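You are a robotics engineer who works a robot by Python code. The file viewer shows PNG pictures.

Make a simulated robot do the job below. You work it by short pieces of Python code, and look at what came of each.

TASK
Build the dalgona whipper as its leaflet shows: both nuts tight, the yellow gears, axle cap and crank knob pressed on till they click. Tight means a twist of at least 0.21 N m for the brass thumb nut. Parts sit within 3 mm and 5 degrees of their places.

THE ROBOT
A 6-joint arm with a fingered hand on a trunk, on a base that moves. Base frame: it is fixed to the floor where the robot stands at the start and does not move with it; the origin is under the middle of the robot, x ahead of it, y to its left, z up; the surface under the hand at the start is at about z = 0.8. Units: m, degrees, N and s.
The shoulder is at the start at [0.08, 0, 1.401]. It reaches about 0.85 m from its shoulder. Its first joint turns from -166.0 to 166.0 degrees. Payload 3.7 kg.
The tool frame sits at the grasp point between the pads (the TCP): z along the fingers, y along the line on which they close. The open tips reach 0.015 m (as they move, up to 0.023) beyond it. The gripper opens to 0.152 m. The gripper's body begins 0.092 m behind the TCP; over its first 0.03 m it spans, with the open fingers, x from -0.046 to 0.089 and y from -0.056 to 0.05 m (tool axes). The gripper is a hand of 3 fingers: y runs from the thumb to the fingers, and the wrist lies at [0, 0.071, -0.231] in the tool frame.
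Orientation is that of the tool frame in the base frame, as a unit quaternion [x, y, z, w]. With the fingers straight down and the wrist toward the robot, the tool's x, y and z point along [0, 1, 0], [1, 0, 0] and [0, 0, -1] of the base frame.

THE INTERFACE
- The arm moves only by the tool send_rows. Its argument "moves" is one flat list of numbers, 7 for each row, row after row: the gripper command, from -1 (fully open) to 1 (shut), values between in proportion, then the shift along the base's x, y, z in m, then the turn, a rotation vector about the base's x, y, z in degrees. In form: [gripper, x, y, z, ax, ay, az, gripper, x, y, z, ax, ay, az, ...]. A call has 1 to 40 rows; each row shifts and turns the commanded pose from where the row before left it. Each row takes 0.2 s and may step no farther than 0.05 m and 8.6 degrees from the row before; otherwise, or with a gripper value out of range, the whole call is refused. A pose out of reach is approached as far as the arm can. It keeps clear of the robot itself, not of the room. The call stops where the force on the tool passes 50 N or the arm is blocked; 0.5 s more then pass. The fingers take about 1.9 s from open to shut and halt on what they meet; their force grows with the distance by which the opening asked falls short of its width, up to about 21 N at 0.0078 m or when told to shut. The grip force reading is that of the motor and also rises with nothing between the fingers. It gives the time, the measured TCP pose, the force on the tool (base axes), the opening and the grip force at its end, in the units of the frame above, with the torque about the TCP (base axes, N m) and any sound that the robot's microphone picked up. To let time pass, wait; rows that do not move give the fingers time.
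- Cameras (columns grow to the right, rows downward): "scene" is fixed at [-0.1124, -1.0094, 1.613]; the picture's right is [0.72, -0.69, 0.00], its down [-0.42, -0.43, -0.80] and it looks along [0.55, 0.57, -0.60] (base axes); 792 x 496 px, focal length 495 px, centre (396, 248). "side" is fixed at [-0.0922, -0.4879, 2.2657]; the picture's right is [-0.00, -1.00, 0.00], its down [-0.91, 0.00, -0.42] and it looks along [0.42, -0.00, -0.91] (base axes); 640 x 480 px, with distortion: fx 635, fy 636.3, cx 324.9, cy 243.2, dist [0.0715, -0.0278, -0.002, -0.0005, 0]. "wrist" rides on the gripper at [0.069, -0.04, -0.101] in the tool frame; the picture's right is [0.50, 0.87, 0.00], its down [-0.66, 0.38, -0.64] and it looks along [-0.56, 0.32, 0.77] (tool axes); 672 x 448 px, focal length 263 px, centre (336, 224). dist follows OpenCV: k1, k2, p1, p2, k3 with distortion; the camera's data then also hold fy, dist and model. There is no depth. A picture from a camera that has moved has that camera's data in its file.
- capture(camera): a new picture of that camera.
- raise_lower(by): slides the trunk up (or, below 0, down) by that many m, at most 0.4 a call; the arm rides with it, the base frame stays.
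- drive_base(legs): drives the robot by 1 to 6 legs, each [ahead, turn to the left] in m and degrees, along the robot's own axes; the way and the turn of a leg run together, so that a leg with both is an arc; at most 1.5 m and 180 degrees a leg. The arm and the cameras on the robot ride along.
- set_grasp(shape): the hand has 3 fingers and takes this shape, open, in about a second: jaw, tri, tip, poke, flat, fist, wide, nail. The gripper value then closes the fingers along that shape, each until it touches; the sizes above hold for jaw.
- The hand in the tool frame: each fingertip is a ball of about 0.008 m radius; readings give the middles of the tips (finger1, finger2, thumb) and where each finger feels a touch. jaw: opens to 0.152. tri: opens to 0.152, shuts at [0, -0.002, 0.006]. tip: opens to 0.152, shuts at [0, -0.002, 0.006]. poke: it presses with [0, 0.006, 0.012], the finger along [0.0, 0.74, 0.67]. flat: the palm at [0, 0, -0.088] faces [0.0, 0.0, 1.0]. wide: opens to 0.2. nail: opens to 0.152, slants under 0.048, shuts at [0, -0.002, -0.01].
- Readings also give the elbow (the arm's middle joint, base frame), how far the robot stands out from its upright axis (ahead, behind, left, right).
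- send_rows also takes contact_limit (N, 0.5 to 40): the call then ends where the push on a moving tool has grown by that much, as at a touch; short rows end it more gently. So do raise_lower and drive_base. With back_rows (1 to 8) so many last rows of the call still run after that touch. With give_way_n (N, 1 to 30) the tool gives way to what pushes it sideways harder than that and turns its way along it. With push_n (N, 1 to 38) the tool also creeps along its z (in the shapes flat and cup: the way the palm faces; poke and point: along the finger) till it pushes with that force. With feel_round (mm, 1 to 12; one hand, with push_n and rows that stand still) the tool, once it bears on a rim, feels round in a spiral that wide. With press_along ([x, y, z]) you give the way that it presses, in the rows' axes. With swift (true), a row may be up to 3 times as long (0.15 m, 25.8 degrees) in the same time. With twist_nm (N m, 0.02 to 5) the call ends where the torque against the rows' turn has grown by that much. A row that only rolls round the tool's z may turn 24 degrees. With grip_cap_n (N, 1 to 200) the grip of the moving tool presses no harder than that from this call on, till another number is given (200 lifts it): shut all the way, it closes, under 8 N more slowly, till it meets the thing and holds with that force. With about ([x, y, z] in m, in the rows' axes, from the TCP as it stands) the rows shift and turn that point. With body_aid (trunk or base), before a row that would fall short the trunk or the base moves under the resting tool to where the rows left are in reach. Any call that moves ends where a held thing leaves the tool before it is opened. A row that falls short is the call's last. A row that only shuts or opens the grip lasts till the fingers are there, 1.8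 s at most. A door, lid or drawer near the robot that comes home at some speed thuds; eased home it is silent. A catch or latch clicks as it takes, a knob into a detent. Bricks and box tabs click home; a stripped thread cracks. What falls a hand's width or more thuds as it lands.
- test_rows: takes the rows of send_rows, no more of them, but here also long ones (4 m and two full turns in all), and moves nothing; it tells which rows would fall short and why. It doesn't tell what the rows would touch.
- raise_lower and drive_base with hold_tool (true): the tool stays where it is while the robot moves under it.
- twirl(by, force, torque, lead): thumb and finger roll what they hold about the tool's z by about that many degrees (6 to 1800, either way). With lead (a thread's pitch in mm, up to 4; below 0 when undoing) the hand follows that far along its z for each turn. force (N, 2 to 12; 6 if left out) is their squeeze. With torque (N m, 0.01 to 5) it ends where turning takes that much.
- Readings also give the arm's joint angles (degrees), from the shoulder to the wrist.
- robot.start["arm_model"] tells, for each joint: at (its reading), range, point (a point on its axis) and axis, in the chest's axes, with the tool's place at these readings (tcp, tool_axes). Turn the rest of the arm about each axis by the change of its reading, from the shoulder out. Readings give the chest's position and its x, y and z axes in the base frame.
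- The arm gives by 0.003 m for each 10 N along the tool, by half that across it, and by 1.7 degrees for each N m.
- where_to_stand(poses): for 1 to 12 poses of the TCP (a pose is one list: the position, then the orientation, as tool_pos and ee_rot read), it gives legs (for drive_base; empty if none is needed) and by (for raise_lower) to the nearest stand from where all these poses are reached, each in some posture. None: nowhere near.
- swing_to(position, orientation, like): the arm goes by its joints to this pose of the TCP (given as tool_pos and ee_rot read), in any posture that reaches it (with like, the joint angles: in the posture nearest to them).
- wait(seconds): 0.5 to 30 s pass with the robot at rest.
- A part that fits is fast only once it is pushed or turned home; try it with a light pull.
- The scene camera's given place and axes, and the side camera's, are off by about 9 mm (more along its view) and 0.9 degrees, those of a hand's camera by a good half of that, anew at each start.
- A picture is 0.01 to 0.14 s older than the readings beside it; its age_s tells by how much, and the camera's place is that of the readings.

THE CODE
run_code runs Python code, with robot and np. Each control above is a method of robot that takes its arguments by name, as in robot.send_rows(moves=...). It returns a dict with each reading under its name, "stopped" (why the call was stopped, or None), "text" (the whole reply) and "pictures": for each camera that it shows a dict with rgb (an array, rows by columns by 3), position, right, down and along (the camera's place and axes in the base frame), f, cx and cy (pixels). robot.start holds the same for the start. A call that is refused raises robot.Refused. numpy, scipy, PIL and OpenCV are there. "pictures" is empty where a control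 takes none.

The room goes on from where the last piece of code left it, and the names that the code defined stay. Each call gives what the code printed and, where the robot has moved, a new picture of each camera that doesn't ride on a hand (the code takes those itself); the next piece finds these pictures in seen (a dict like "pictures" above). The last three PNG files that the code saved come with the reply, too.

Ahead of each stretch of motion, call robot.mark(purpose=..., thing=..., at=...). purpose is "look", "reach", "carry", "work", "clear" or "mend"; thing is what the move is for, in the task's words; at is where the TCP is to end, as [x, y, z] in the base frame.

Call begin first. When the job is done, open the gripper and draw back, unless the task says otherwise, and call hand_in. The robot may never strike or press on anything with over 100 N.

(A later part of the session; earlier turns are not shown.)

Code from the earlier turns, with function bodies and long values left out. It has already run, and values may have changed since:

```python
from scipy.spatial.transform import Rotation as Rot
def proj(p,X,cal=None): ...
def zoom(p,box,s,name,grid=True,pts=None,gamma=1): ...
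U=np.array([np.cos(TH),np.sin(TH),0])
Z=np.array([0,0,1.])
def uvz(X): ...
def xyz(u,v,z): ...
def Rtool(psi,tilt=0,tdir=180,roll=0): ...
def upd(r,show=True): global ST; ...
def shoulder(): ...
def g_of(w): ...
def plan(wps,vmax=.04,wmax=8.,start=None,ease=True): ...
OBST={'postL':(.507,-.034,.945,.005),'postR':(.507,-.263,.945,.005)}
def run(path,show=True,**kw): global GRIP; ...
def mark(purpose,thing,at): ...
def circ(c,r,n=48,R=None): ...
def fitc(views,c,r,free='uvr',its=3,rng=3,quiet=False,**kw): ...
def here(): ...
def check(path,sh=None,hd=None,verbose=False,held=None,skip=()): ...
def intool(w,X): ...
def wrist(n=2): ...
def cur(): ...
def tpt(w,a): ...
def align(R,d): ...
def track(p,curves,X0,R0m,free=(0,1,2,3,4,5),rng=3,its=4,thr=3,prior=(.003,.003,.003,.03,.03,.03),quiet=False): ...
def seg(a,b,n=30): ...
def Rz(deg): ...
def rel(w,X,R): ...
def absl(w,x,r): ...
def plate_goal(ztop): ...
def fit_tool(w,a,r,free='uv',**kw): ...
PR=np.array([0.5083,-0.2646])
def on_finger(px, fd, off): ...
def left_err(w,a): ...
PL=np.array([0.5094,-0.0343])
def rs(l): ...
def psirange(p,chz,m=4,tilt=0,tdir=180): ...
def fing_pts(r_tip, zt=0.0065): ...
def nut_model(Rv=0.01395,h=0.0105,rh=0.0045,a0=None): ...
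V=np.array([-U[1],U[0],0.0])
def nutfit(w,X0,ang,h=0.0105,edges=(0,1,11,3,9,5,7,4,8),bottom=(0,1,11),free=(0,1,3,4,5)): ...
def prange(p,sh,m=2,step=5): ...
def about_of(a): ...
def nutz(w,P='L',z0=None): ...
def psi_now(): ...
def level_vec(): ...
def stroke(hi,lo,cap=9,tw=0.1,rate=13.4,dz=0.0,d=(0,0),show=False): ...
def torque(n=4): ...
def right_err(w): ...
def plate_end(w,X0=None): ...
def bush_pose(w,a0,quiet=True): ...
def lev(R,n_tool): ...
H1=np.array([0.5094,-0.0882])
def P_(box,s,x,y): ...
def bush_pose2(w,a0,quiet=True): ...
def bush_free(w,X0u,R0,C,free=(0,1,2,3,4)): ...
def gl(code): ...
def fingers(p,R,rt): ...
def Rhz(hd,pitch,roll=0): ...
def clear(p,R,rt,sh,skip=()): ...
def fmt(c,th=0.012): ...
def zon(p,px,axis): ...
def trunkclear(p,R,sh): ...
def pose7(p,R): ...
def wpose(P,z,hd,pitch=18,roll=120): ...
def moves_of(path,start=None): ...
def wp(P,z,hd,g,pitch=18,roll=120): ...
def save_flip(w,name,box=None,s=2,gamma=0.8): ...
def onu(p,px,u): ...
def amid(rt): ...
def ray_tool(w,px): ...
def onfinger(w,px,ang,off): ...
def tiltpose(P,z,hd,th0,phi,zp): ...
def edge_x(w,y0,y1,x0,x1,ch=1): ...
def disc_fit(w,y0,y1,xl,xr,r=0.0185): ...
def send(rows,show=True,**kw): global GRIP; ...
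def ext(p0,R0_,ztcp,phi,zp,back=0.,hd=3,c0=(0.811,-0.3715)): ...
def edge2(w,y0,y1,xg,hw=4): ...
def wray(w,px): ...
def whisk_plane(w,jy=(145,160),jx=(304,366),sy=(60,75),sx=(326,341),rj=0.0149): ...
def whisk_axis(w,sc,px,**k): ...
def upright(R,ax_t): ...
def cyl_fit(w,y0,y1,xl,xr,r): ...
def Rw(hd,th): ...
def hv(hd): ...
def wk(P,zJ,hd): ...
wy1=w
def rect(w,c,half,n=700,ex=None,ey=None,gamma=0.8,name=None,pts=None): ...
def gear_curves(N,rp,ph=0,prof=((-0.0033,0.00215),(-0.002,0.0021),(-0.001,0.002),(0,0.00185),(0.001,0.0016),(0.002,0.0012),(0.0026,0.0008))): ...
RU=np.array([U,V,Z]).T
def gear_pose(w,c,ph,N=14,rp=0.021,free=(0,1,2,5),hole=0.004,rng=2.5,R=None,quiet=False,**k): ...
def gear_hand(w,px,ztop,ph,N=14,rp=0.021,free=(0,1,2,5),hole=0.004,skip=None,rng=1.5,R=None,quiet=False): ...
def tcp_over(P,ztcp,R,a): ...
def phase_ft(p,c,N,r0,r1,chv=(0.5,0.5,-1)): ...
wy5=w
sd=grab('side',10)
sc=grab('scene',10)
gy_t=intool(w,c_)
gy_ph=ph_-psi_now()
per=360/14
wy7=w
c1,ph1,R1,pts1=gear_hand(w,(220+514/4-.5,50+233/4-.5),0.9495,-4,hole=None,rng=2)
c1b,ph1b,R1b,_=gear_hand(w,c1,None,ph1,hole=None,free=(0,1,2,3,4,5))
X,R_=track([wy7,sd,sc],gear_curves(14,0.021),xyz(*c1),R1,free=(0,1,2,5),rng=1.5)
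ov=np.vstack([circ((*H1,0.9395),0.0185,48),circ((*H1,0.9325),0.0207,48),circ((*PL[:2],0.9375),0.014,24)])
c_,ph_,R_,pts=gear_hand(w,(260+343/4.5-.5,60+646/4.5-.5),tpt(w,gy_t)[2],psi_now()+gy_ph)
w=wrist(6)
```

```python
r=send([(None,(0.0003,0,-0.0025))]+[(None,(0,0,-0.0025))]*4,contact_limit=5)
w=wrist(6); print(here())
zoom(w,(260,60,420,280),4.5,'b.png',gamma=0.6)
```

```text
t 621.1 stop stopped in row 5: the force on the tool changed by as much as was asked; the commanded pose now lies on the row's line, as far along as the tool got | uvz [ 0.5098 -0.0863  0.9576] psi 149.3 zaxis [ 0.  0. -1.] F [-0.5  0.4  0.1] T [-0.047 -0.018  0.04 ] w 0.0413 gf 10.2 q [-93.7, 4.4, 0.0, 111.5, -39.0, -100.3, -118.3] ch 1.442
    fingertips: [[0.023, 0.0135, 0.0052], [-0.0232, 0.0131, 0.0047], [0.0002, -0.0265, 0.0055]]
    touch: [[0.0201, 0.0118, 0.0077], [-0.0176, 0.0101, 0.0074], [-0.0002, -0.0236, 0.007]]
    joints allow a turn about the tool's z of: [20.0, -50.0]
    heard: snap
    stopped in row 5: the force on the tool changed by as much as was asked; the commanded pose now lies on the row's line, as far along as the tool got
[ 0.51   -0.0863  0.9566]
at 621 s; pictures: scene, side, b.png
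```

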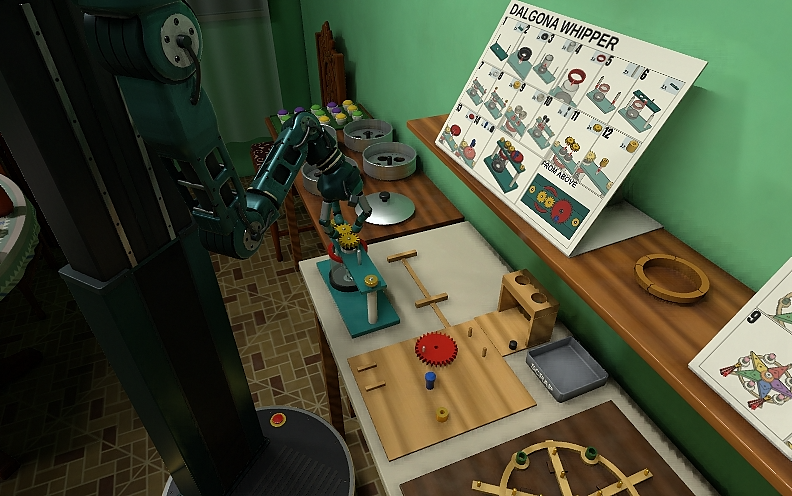

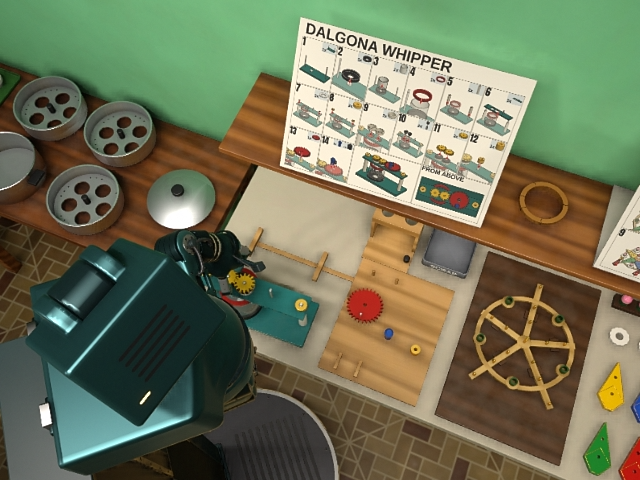

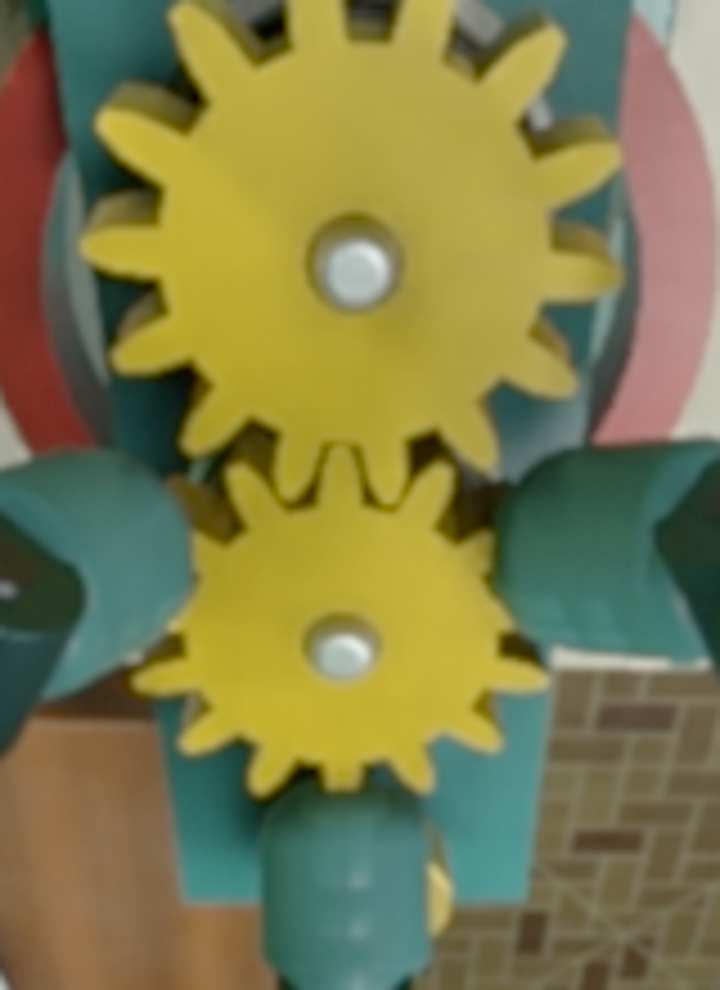

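```python
mark('work','yellow gear',here()+np.array([0,0,-0.001]))
r=send([(None,(0,0,0))]*3,push_n=13)
w=wrist(6); wy8=w; print(here())
zoom(w,(260,60,420,280),4.5,'a.png',gamma=0.6)
cA,phA,_,_=gear_hand(w,tpt(w,(0.0017,-0.0014,0.007)),None,12.4); print(cA,phA)
OBST['g1']=(H1[0],H1[1],0.95,0.024)
spc=fitc([wy1,wy5],(0.5354,-0.5339,0.8207),0.011,free='uvzr',rng=3)
h0=here(); OBST.pop('spacer')
wps=[((h0[0],h0[1]-0.003,0.997),Rtool(149),g_of(0.05)),((0.515,-0.30,1.0),Rtool(130),g_of(0.044)),((0.534,-0.51,0.92),Rtool(113),g_of(0.038)),((spc[0],spc[1],0.848),Rtool(112),g_of(0.038))]
path=plan(wps,start=(cur()[0]+0.014*Z,cur()[1]),vmax=.04); check(path)
```

```text
t 622.2 stop None | uvz [ 0.5106 -0.0872  0.9558] psi 149.4 zaxis [ 0.006  0.002 -1.   ] F [-0.6 -0.9 11.6] T [-0.116 -0.033 -0.04 ] w 0.0422 gf 10.3 q [-93.7, 4.4, 0.0, 111.1, -39.1, -99.8, -117.9] ch 1.442
    mean force: [-1.23, -0.12, 10.09]
    fingertips: [[0.023, 0.0135, 0.0052], [-0.0232, 0.0131, 0.0047], [0.0002, -0.0265, 0.0055]]
    touch: [[0.0196, 0.0123, 0.0067], [-0.0185, 0.0109, 0.0072], [-0.0002, -0.024, 0.0065]]
    joints allow a turn about the tool's z of: [20.0, -50.0]
[ 0.5103 -0.0869  0.9555]
track n [141] / 141 med 0.20 d [-0.1  0.1  1.2  0.   0.  -2.3]
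[ 0.5106 -0.089   0.9497] 12.26658054579844
fit [ 0.5352 -0.5332  0.8225  0.0109] n [72, 30] med res 0.20
rows 15 min shelf,table,obst,margin [0.116 0.086 0.02  6.93 ] {} max dq [8. 3. 0. 9. 3. 8. 4.] end q [ -15.    9.    0.   81.  -24.  -58. -140.]
at 622 s; pictures: scene, side, a.png
```

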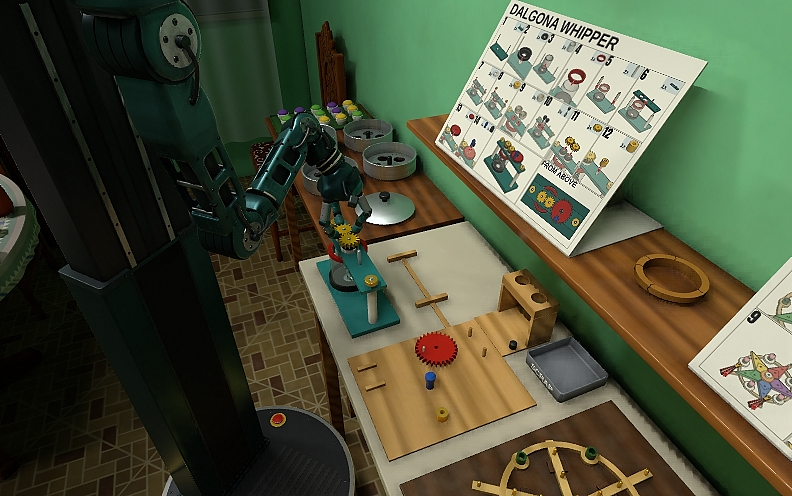

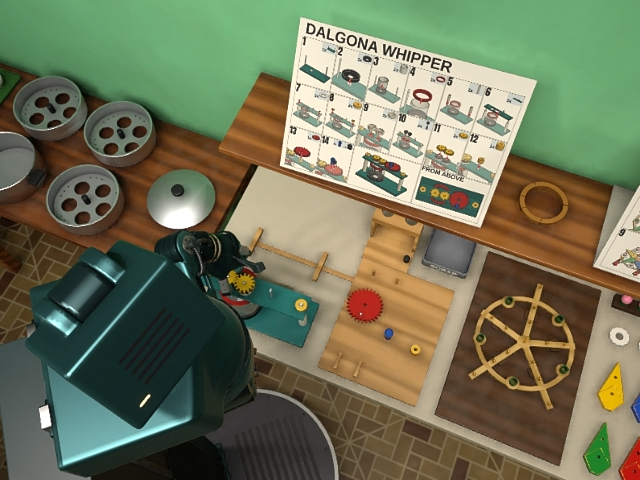

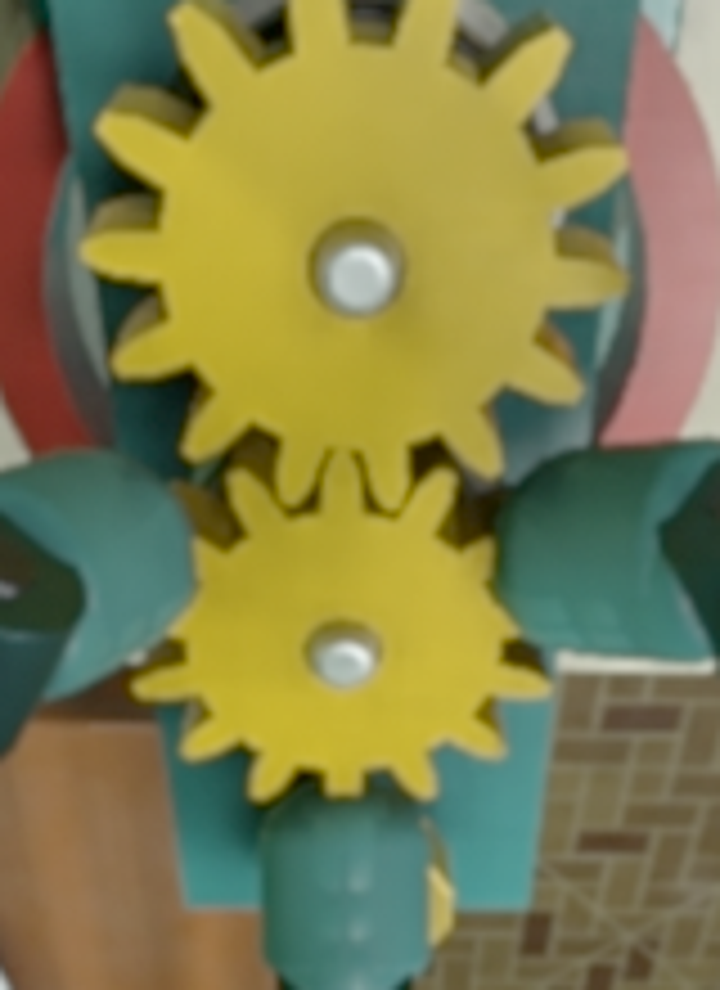

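```python
h0=here()
mark('clear','yellow gear',h0+np.array([0,0,0.042]))
r=send([(None,(0,0,0.002)),(g_of(0.05),(0,0,0.001)),(None,(0,0,0.005))])
print(r['stopped'])
assert r['grip_force']<1
r=upd(robot.raise_lower(by=0.035))
sh,_=shoulder(); h0=here()
wps=[((h0[0]+0.002,h0[1]-0.06,1.004),Rtool(146),g_of(0.048)),((0.517,-0.31,1.0),Rtool(128),g_of(0.044)),((0.534,-0.51,0.92),Rtool(106),g_of(0.038)),((spc[0],spc[1],0.848),Rtool(105),g_of(0.038))]
path=plan(wps,vmax=.04); check(path)
t_=robot.test_rows(moves=moves_of(path))['text']; print(t_)
assert 'every row' in t_
mark('reach','brass spacer',wps[-1][0])
r=run(path)
w=wrist(6); print(here()); ws1=w
sp2=fitc([w],spc[:3],spc[3],free='uv',rng=4); sp3=fitc([w,wy1,wy5],sp2[:3],spc[3],free='uvzr',rng=3)
zoom(w,(280,130,400,240),8,'b.png',gamma=0.8,pts=proj(w,np.vstack([circ(sp2[:3],sp2[3],40),circ((sp2[0],sp2[1],0.8066),sp2[3],40)])))
save_flip(w,'c.png',None,2)
```

```text
t 623.3 stop None | uvz [ 0.5091 -0.0851  0.9574] psi 149.3 zaxis [-0.002 -0.001 -1.   ] F [-0.2  0.6  0.3] T [ 0.007 -0.019  0.01 ] w 0.0472 gf 0.1 q [-93.7, 4.5, 0.0, 111.6, -39.0, -100.5, -118.4] ch 1.442
    fingertips: [[0.0263, 0.0146, 0.0046], [-0.0266, 0.0154, 0.0062], [-0.0001, -0.0294, 0.0042]]
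    joints allow a turn about the tool's z of: [20.0, -50.0]
None
t 624.4 stop None | uvz [ 0.509  -0.0858  0.9923] psi 149.3 zaxis [-0.002 -0.001 -1.   ] F [-0.2  0.2  0.1] T [0.009 0.004 0.04 ] w 0.0496 gf 0.1 q [-93.7, 4.4, 0.0, 111.6, -39.0, -100.4, -118.4] ch 1.478
    fingertips: [[0.0281, 0.0163, 0.0063], [-0.027, 0.0161, 0.0061], [0.0008, -0.0332, 0.0061]]
rows 15 min shelf,table,obst,margin [ 0.116  0.086  0.024 14.143] {} max dq [ 8.  3.  0. 10.  2.  8.  4.] end q [ -16.   11.    0.   71.  -31.  -54. -127.]
every row is in reach
fingertips at the last pose, as now bent (base frame): [[0.288, -0.669, 0.843], [0.344, -0.675, 0.843], [0.311, -0.721, 0.843]]
t 627.9 stop None | uvz [ 0.5351 -0.5346  0.8488] psi 105.0 zaxis [ 0.001  0.003 -1.   ] F [0.1 0.7 0. ] T [0.009 0.004 0.02 ] w 0.0386 gf 0.0 q [-15.6, 11.1, 0.0, 71.1, -31.0, -54.0, -127.3] ch 1.478
    fingertips: [[0.0242, 0.014, 0.0055], [-0.0241, 0.0147, 0.0058], [0.0002, -0.0282, 0.0058]]
    joints allow a turn about the tool's z of: [90.0, -30.0]
[ 0.5353 -0.5343  0.8483]
fit [ 0.5364 -0.5345  0.8225  0.0109] n [56] med res 0.15
fit [ 0.5363 -0.5343  0.8214  0.0111] n [56, 26, 70] med res 0.21
at 628 s; pictures: scene, side, b.png, c.png
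```

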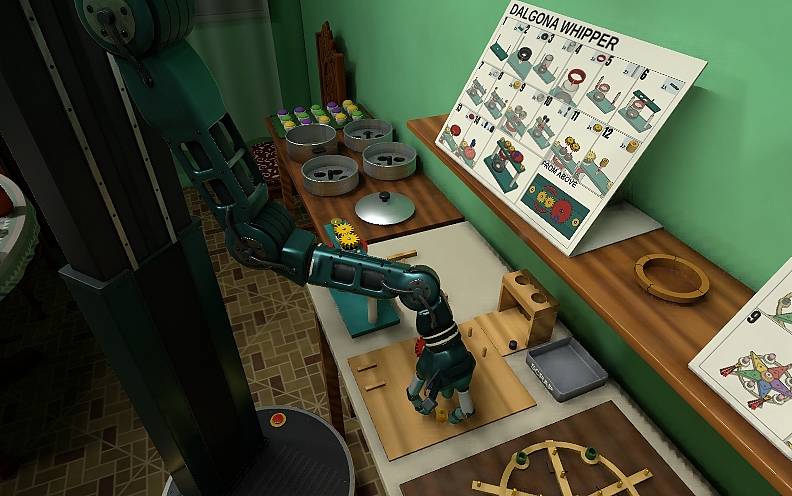

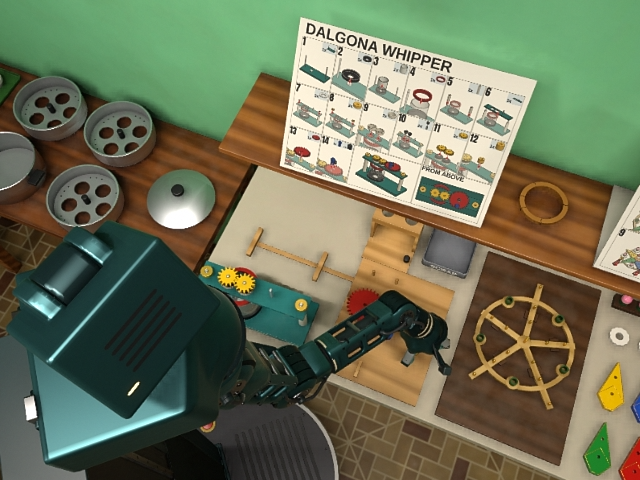

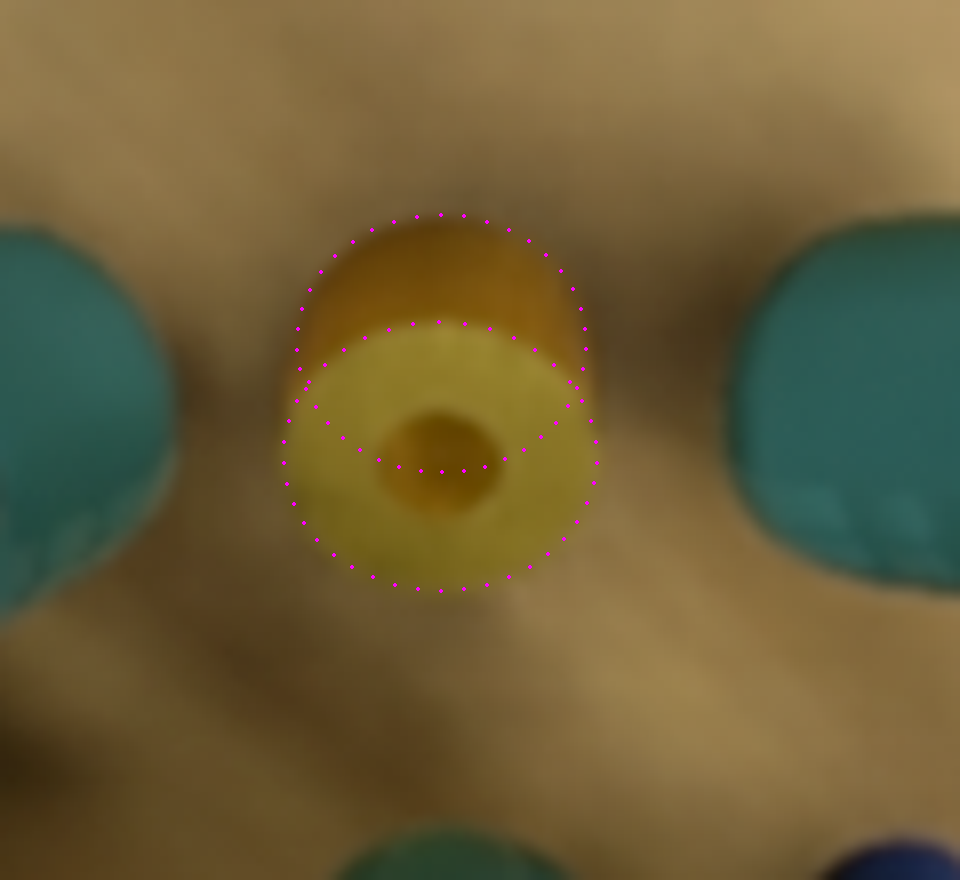

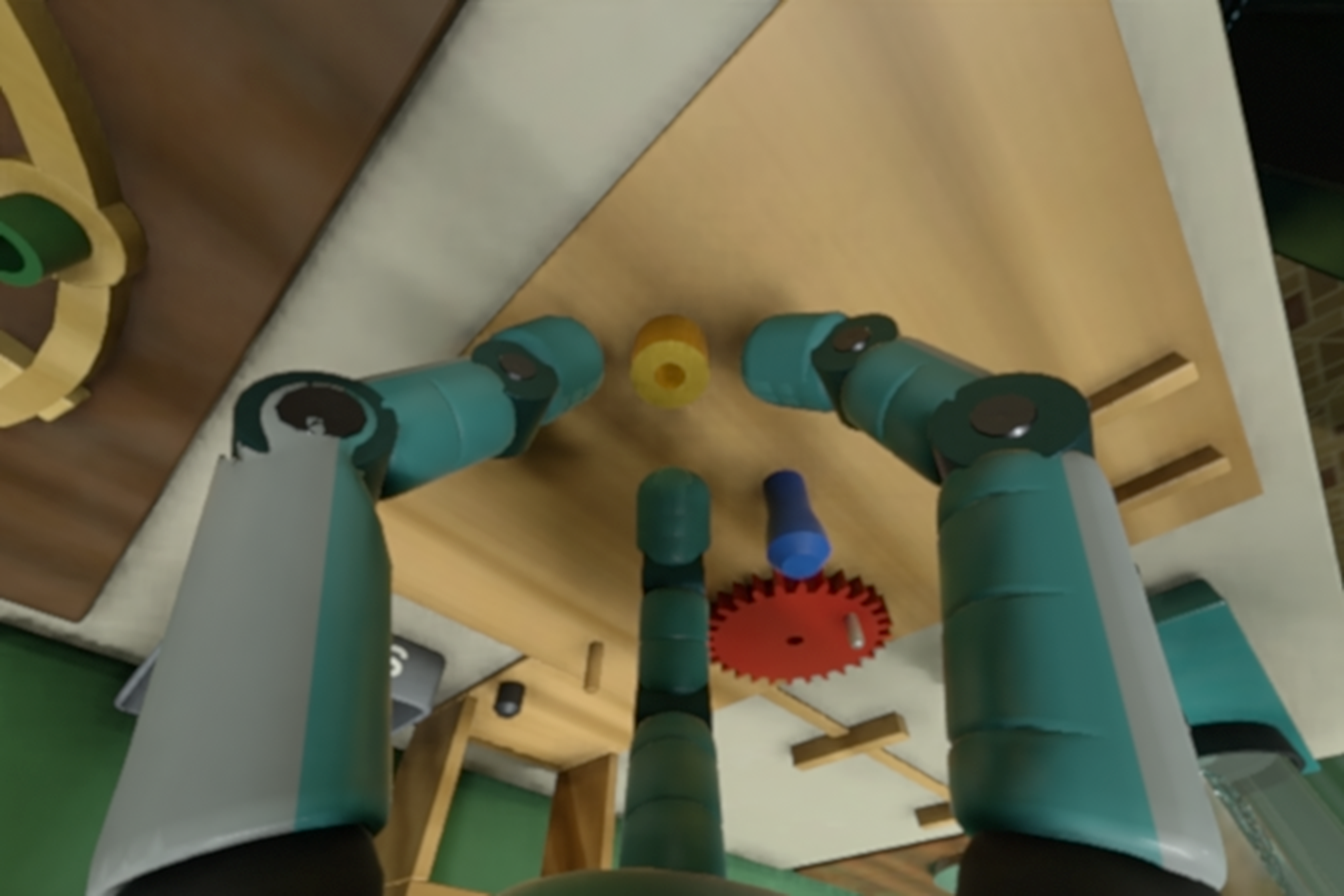

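```python
h0=here(); d=np.array([0.5364,-0.5344,0.8238])-h0
mark('reach','brass spacer',h0+d)
r=send([(None,(d[0]*.6,d[1]*.6,d[2]*.3)),(None,(d[0]*.4,d[1]*.4,d[2]*.35)),(g_of(0.034),(0,0,d[2]*.25)),(None,(0,0,d[2]*.1)),(1,(0,0,0)),(None,(0,0,0))],grip_cap_n=9)
w=wrist(4); zg=here()[2]
AXp=(0.5088,-0.1932)
mark('carry','brass spacer',(AXp[0],AXp[1],0.986))
r=send([(None,(0,0,0.005)),(None,(0,0,0.012))])
assert r['stopped'] is None and all(t is not None for t in r['touch']) and r['grip_force']>5
w=wrist(6); ws2=w
z_=here()[2]-(zg-0.822)
s1=fitc([w],(*here()[:2],z_),0.0044,free='uv',rng=4); s2=fitc([w],s1[:3],0.011,free='uv',rng=2,arc=('near',45))
sp_t=intool(w,s1[:3]); print(zg,sp_t)
zoom(w,(290,160,390,260),8,'b.png',gamma=0.8,pts=proj(w,np.vstack([circ(s1[:3],0.011,40),circ(s1[:3],0.0044,20),circ((s1[0],s1[1],z_-0.015),0.011,40)])))
```

```text
t 630.4 stop None | uvz [ 0.5365 -0.535   0.8249] psi 105.0 zaxis [ 0.001  0.003 -1.   ] F [0.1 0.5 0.9] T [-0.015 -0.016 -0.04 ] w 0.0192 gf 8.9 q [-15.7, 13.0, 0.0, 62.8, -33.8, -48.6, -122.8] ch 1.477
    mean force: [-0.1, -0.02, -0.12]
    fingertips: [[0.0143, 0.0079, 0.0069], [-0.0136, 0.0082, 0.0051], [-0.0005, -0.0163, 0.0051]]
    touch: [[0.0086, 0.0063, 0.0059], [-0.0101, 0.0046, 0.0047], [-0.001, -0.0095, 0.0049]]
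    joints allow a turn about the tool's z of: [70.0, -30.0]
t 631.3 stop None | uvz [ 0.5351 -0.5353  0.8406] psi 105.0 zaxis [ 0.001  0.003 -1.   ] F [-1.  -0.1 -0.6] T [ 0.004 -0.009 -0.02 ] w 0.0188 gf 8.8 q [-15.7, 11.8, 0.0, 68.6, -31.7, -52.5, -126.0] ch 1.477
    fingertips: [[0.0143, 0.0079, 0.0069], [-0.0136, 0.0082, 0.0051], [-0.0005, -0.0163, 0.0051]]
    touch: [[0.0093, 0.0067, 0.0056], [-0.0101, 0.0049, 0.0042], [-0.0007, -0.0102, 0.0058]]
    joints allow a turn about the tool's z of: [80.0, -30.0]
fit [ 0.5371 -0.5343  0.8387  0.0044] n [45] med res 0.10
fit [ 0.5366 -0.5344  0.8387  0.011 ] n [15] med res 0.11
0.8240459723894098 [-0.0011  0.0006  0.002 ]
at 631 s; pictures: scene, side, b.png
```

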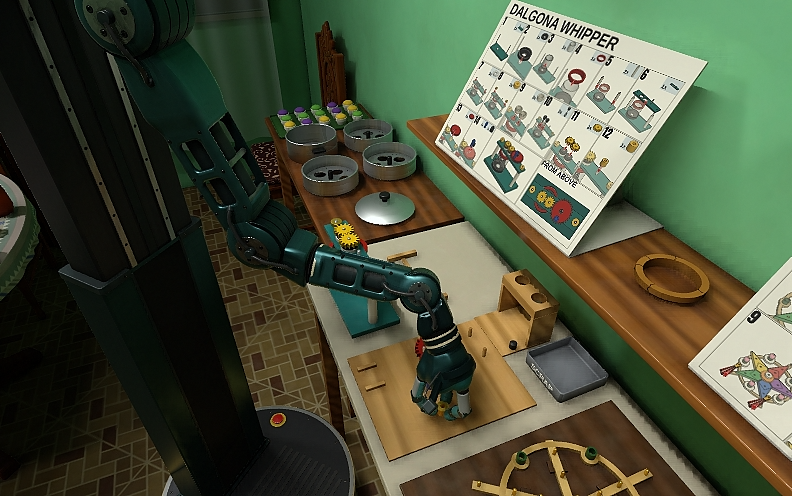

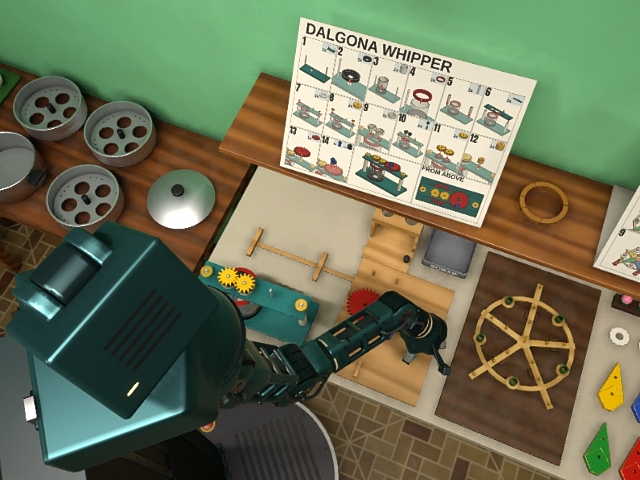

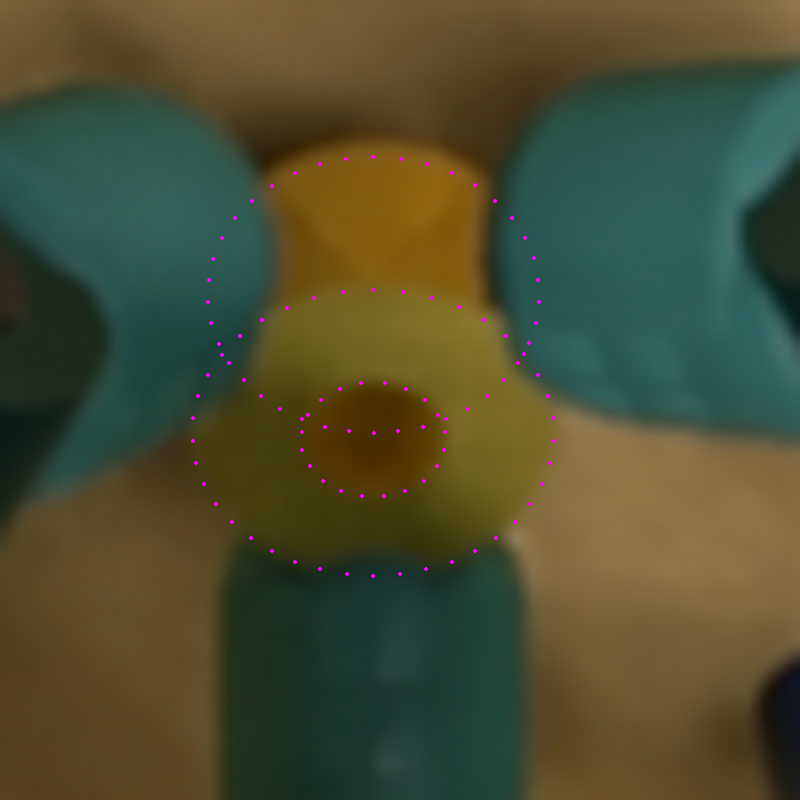

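```python
sp_t=np.array([-0.0003,0.0002,0.0008]); Rp=Rtool(118); hov=tcp_over(AXp,0.987,Rp,sp_t); h0=here()
wps=[((h0[0]-0.002,h0[1]+0.02,0.91),Rtool(106),None),((0.522,-0.35,0.995),Rtool(113),None),((0.511,-0.225,1.0),Rtool(118),None),(hov,Rp,None)]
path=plan(wps,vmax=.04); check(path,held=[((0,0,0.009),0.013)])
t_=robot.test_rows(moves=moves_of(path))['text']; print(t_)
assert 'every row' in t_
mark('carry','brass spacer',hov)
r=run(path)
w=wrist(6); print(here()); ws3=w
ov=np.vstack([circ((*AXp,z_),0.004,16) for z_ in (0.9245,0.94,0.9605)]+[circ(tpt(w,sp_t),0.0044,16),circ((*PR[:2],0.9375),0.014,24)])
zoom(w,(270,90,400,260),6,'b.png',gamma=0.7,pts=proj(w,ov))
save_flip(w,'c.png',None,2)
```

```text
rows 12 min shelf,table,obst,margin [0.114 0.098 0.002 5.534] {'axle': 0.002} max dq [ 8.  2.  0. 11.  3.  8.  5.] end q [ -78.   -0.    0.  116.  -43. -109. -107.]
every row is in reach
fingertips at the last pose, as now bent (base frame): [[0.394, -0.353, 0.982], [0.422, -0.349, 0.983], [0.411, -0.375, 0.983]]
t 634.1 stop None | uvz [ 0.508  -0.1929  0.986 ] psi 118.0 zaxis [-0.002 -0.001 -1.   ] F [-0.4 -0.5 -0.7] T [-0.035  0.008 -0.02 ] w 0.019 gf 9.2 q [-78.3, 0.0, 0.0, 115.4, -43.2, -109.6, -107.0] ch 1.478
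    fingertips: [[0.0146, 0.008, 0.0055], [-0.0156, 0.008, 0.0054], [-0.0005, -0.0163, 0.0051]]
    touch: [[0.0087, 0.0059, 0.005], [-0.0096, 0.0049, 0.0049], [-0.0011, -0.0095, 0.0052]]
    joints allow a turn about the tool's z of: [10.0, -70.0]
[ 0.5085 -0.1936  0.9856]
at 634 s; pictures: scene, side, b.png, c.png
```

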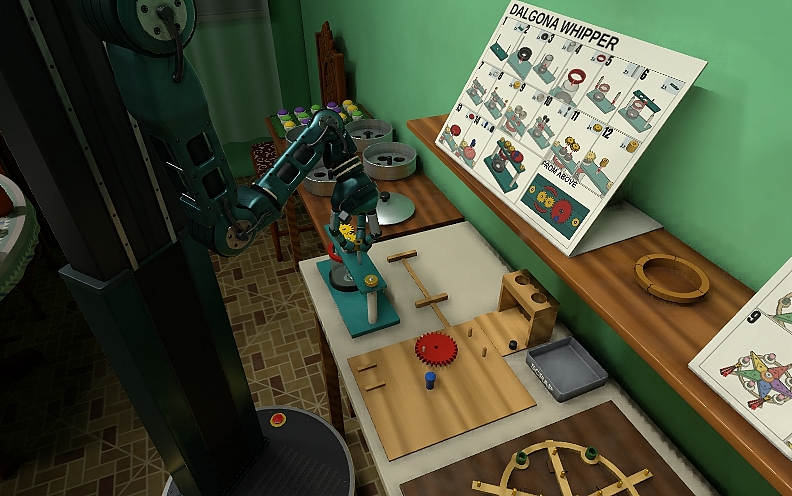

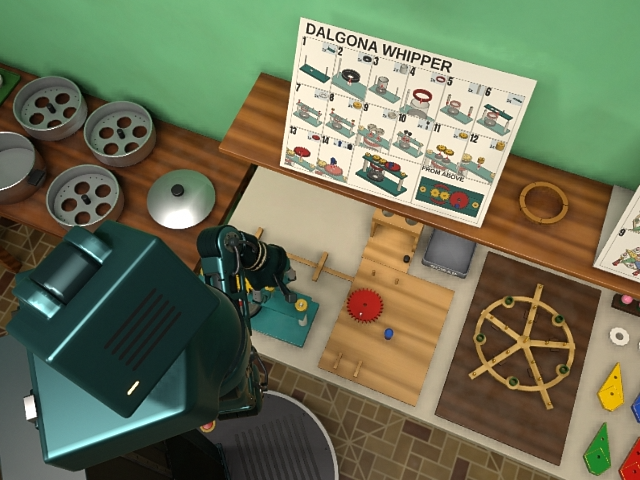

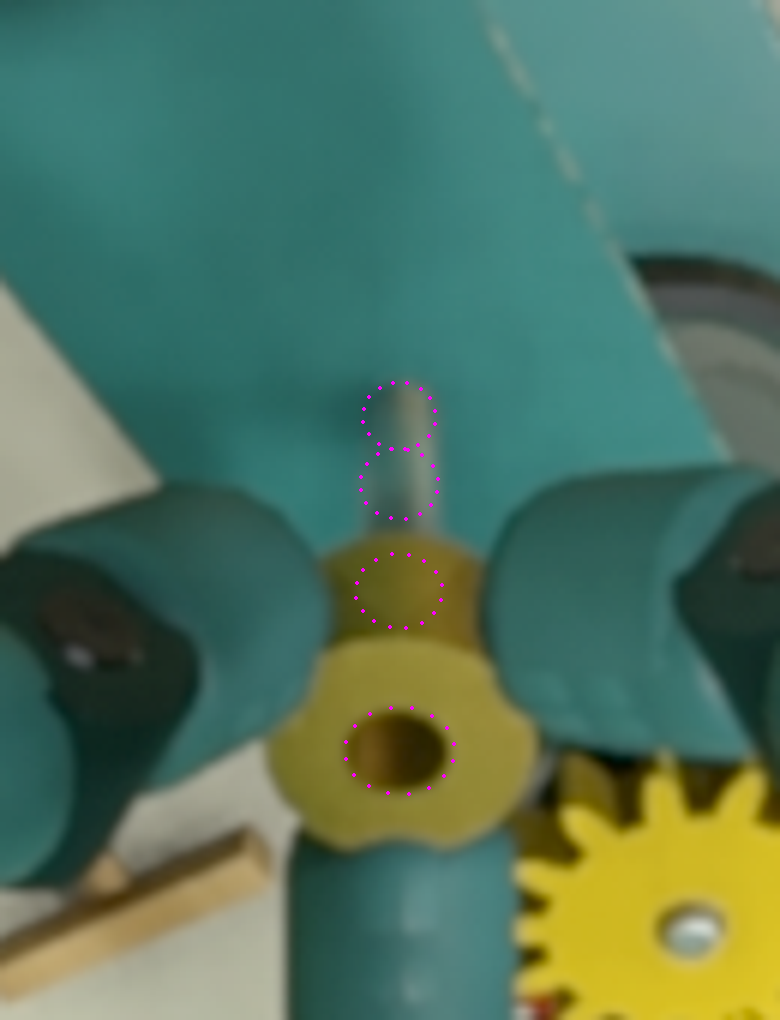

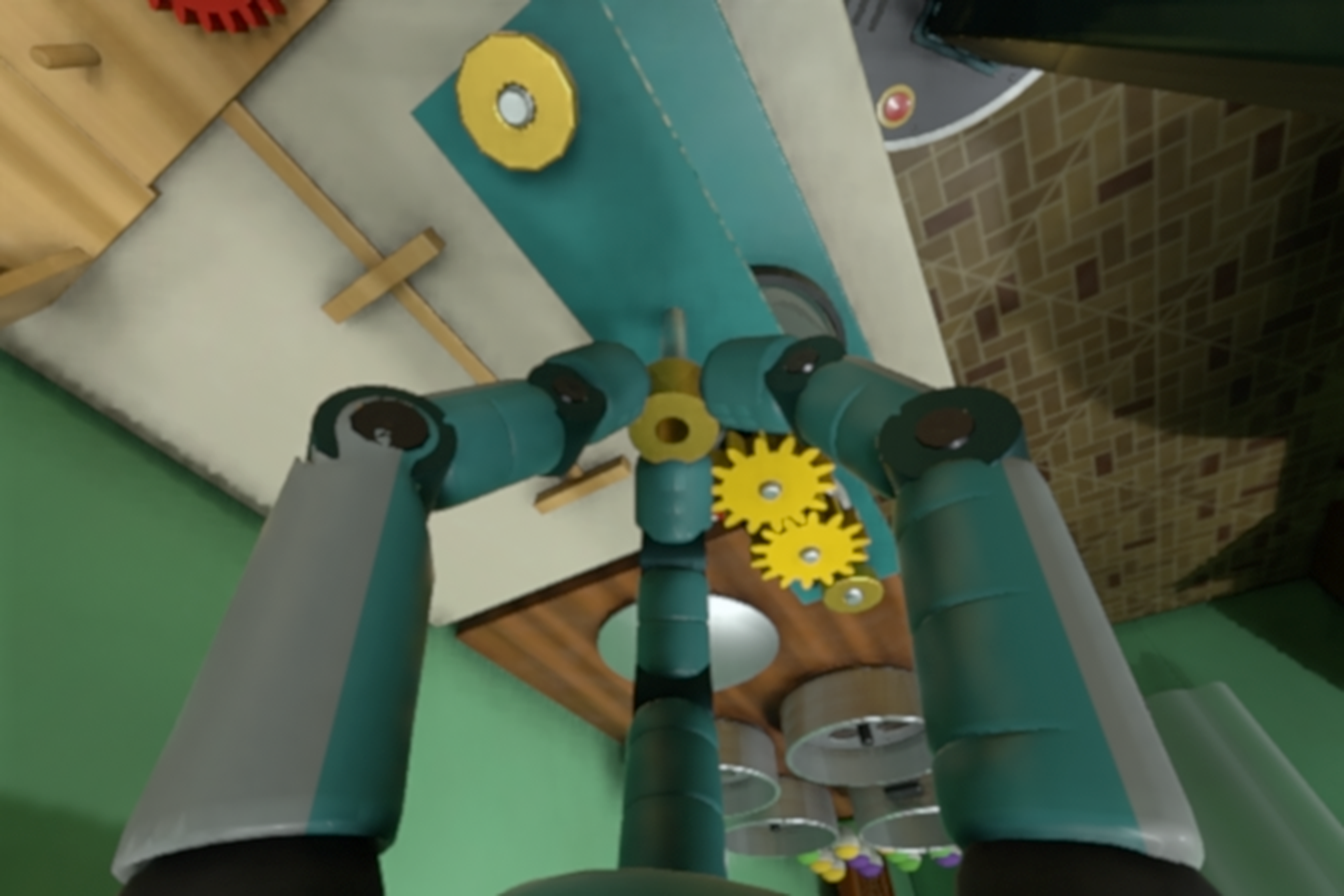

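```python
mark('carry','brass spacer',here()+np.array([0,0,-0.044]))
r=send([(None,(0,0.0002,-0.004)),(None,(0,0,-0.003)),(None,(0,0,-0.003))]+[(None,(0,0,-0.005))]*6+[(None,(0,0,-0.0035))]*2,contact_limit=3.5)
w=wrist(6); print(here())
zoom(w,(270,120,400,260),6,'b.png',gamma=0.7)
```

```text
t 637.1 stop stopped in row 11: the force on the tool changed by as much as was asked; the commanded pose now lies on the row's line, as far along as the tool got | uvz [ 0.5089 -0.1934  0.9418] psi 118.0 zaxis [-0.001  0.002 -1.   ] F [-0.4 -0.8 -0.2] T [-0.025 -0.02   0.02 ] w 0.0181 gf 9.0 q [-78.3, -1.6, 0.0, 107.1, -41.1, -102.2, -100.0] ch 1.476
    fingertips: [[0.0132, 0.0085, 0.005], [-0.0132, 0.0075, 0.0053], [-0.0003, -0.0134, 0.0047]]
    touch: [[0.0088, 0.0066, 0.0054], [-0.0101, 0.0052, 0.005], [-0.0013, -0.0106, 0.0047]]
    joints allow a turn about the tool's z of: [20.0, -70.0]
    stopped in row 11: the force on the tool changed by as much as was asked; the commanded pose now lies on the row's line, as far along as the tool got
[ 0.5091 -0.1933  0.941 ]
at 637 s; pictures: scene, side, b.png
```

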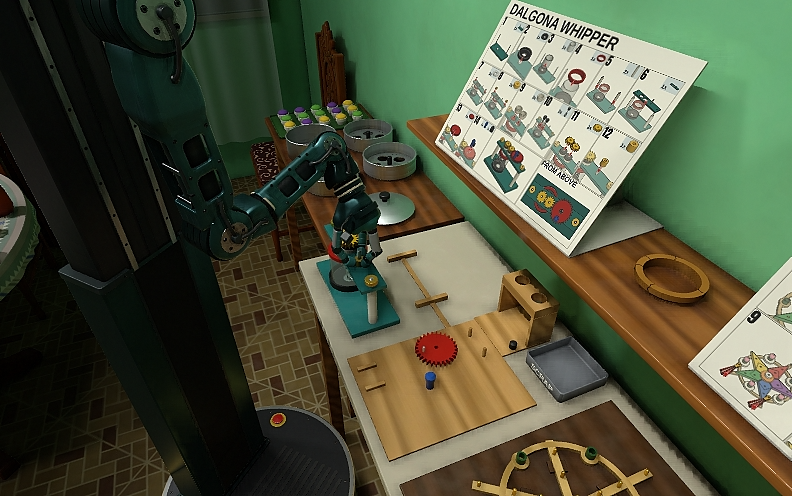

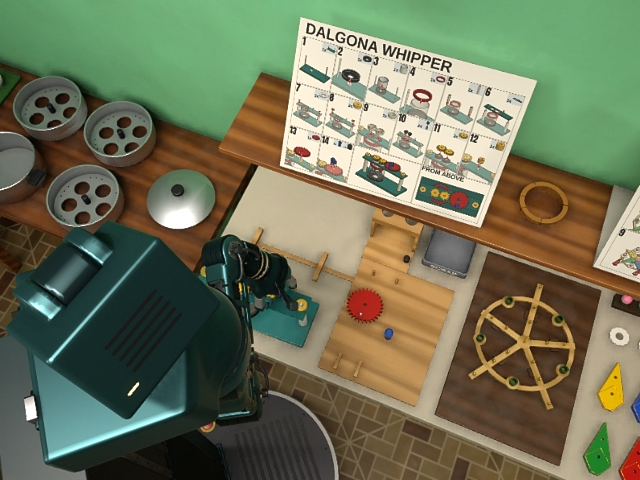

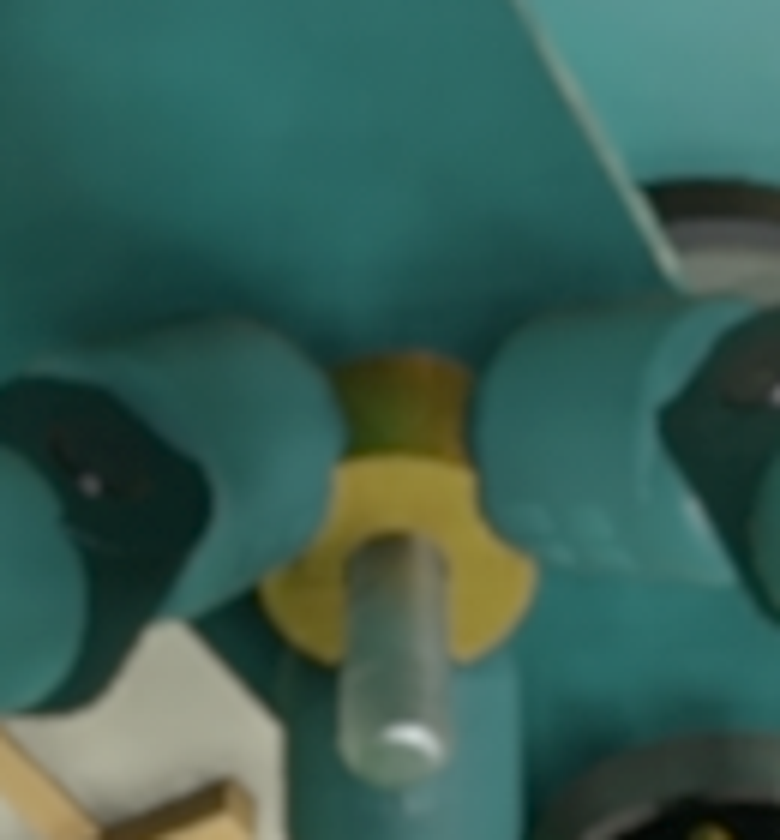

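```python
c1,ph1,R1,pts1=gear_hand(ws3,(0.5084,-0.1296,0.9495),None,-4,hole=None,rng=2); print(c1,ph1)
csr=gear_curves(28,0.042)
Xr,Rr_=track([ws1,wy5],csr,xyz(0.601,-0.388,0.816),Rot.from_rotvec(Z*np.radians(178)).as_matrix()@RU,free=(0,1,2,5),rng=2,its=6)
e=Rr_[:,0]; phr=np.degrees(np.arctan2(e@V,e@U))%360; print(uvz(Xr),phr, phase_ft(sd,uvz(Xr),28,0.04,0.044,(0,-1,0)))
zoom(wy5,(175,235,305,325),7,'b.png',gamma=0.8,pts=proj(wy5,np.vstack(csr)@Rr_.T+Xr))
line=np.degrees(np.arctan2(c1[1]-AXp[1],c1[0]-AXp[0]))
gap=(ph1+per/2-(line+180)+per/2)%per-per/2
pin_t=line-gap/2+90; print('line',line,'gap',gap,'pin target',pin_t)
```

```text
track n [177] / 177 med 0.21 d [-0.7 -0.6  1.1  0.   0.  -6.9]
[ 0.5079 -0.1305  0.9506] -4.3947791526173114
track n [494, 502] / 504 med 0.41 d [ 0.4  0.4 -0.7  0.   0.  -0.2]
[ 0.6012 -0.3875  0.8153] 177.98867660440774 (np.float64(6.4), np.float64(1.5))
line 90.80336064340331 gap -5.198139796020609 pin target 183.4024305414136
at 637 s; pictures: b.png
```

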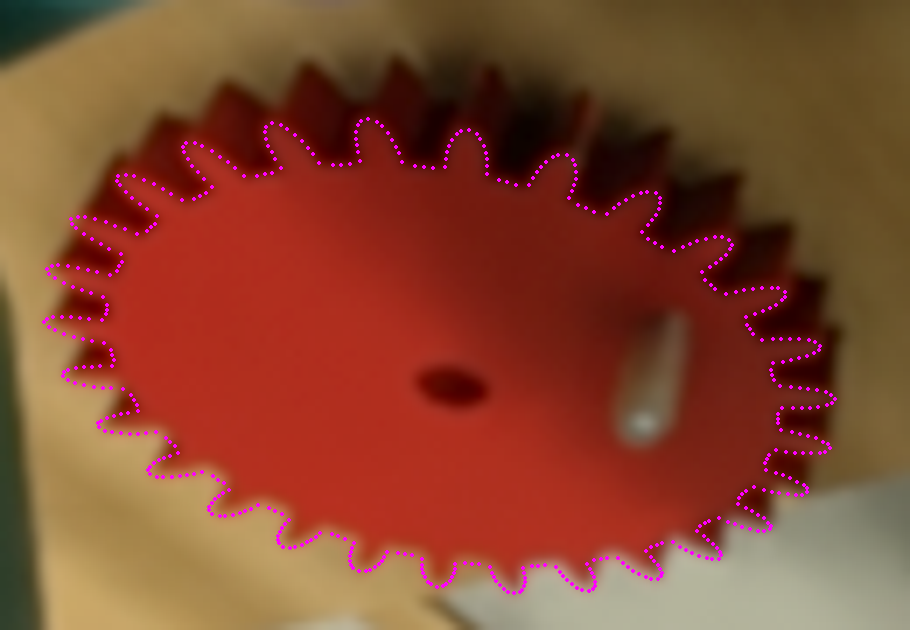

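```python
h0=here(); RC=(0.6012,-0.3875)
OBST['spacer']=(AXp[0],AXp[1],0.941,0.011)
mark('clear','brass spacer',h0+np.array([0,0,0.045]))
r=send([(g_of(0.032),(0,0,0.001)),(None,(0,0,0.008))])
print(r['stopped']); h0=here()
wps=[((h0[0],h0[1]-0.001,0.985),Rtool(118),g_of(0.034)),((0.535,-0.245,0.995),Rtool(116),g_of(0.06)),((0.592,-0.365,0.94),Rtool(112),g_of(0.1)),((RC[0],RC[1],0.852),Rtool(111),g_of(0.106))]
path=plan(wps,vmax=.04); check(path)
t_=robot.test_rows(moves=moves_of(path))['text']; print(t_)
assert 'every row' in t_
mark('reach','red gear',wps[-1][0])
r=run(path)
w=wrist(6); print(here()); wr1=w
def red_fit(w,c,ph,free=(0,1,2,5),rng=1.5):
    cs=gear_curves(28,0.042); a=np.linspace(0,2*np.pi,30,endpoint=False); cs.append(0.0043*np.c_[np.cos(a),np.sin(a),0*a])
    X=xyz(*c); R0_=Rot.from_rotvec(Z*np.radians(ph)).as_matrix()@RU; img=w['rgb'].astype(float); keep=[]
    for c_ in cs:
        ci=c_*(1-0.004/np.linalg.norm(c_.mean(0)+1e-9)) if len(c_)!=30 else c_*1.6
        ii=np.clip(np.round(proj(w,X+ci@R0_.T)).astype(int),0,[671,447]); col=img[ii[:,1],ii[:,0]]
        if (col[:,0]>col[:,1]*1.6).mean()>0.6: keep.append(c_)
    X,R_=track(w,keep,X,R0_,free=free,rng=rng,its=6,prior=(.002,.002,.001,.02,.02,.05)); e=R_[:,0]
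    return uvz(X),np.degrees(np.arctan2(e@V,e@U))%360,R_,np.vstack(keep)@R_.T+X
c_,ph_,R_,pts=red_fit(w,(RC[0],RC[1],0.8153),178,rng=2.5); print(c_,ph_)
zoom(w,(230,80,440,270),4.5,'b.png',gamma=0.8,pts=proj(w,pts))
save_flip(w,'c.png',None,2)
```

```text
t 638.0 stop None | uvz [ 0.5091 -0.1924  0.9492] psi 118.0 zaxis [-0.001  0.002 -1.   ] F [-0.1 -0.  -0.1] T [-0.019 -0.007 -0.01 ] w 0.0262 gf 0.1 q [-78.2, -1.4, 0.0, 108.9, -41.4, -103.6, -101.4] ch 1.476
    fingertips: [[0.0168, 0.0098, 0.0052], [-0.0168, 0.0103, 0.0051], [-0.0009, -0.019, 0.0047]]
    joints allow a turn about the tool's z of: [20.0, -70.0]
None
rows 10 min shelf,table,obst,margin [0.069 0.09  0.011 6.222] {'axle': 0.011, 'g2': 0.014, 'spacer': 0.016} max dq [ 7.  2.  0. 10.  2.  7.  6.] end q [ -41.   11.    0.   72.  -38.  -66. -109.]
every row is in reach
fingertips at the last pose, as now bent (base frame): [[0.41, -0.564, 0.847], [0.444, -0.564, 0.848], [0.427, -0.593, 0.848]]
t 640.6 stop None | uvz [ 0.6007 -0.3877  0.8523] psi 111.3 zaxis [ 0.004 -0.    -1.   ] F [-0.1  0.3  0.4] T [-0.011 -0.057  0.   ] w 0.1034 gf 0.0 q [-40.9, 11.0, 0.0, 72.2, -37.6, -65.5, -109.5] ch 1.476
    fingertips: [[0.0516, 0.0298, 0.0068], [-0.0522, 0.0303, 0.0067], [0.0006, -0.0604, 0.006]]
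    joints allow a turn about the tool's z of: [100.0, -40.0]
[ 0.6012 -0.3884  0.8522]
track n [534] / 534 med 0.30 d [-0.4 -0.5 -1.9  0.   0.   4. ]
[ 0.601  -0.3881  0.8134] 178.22728029768618
at 641 s; pictures: scene, side, b.png, c.png
```

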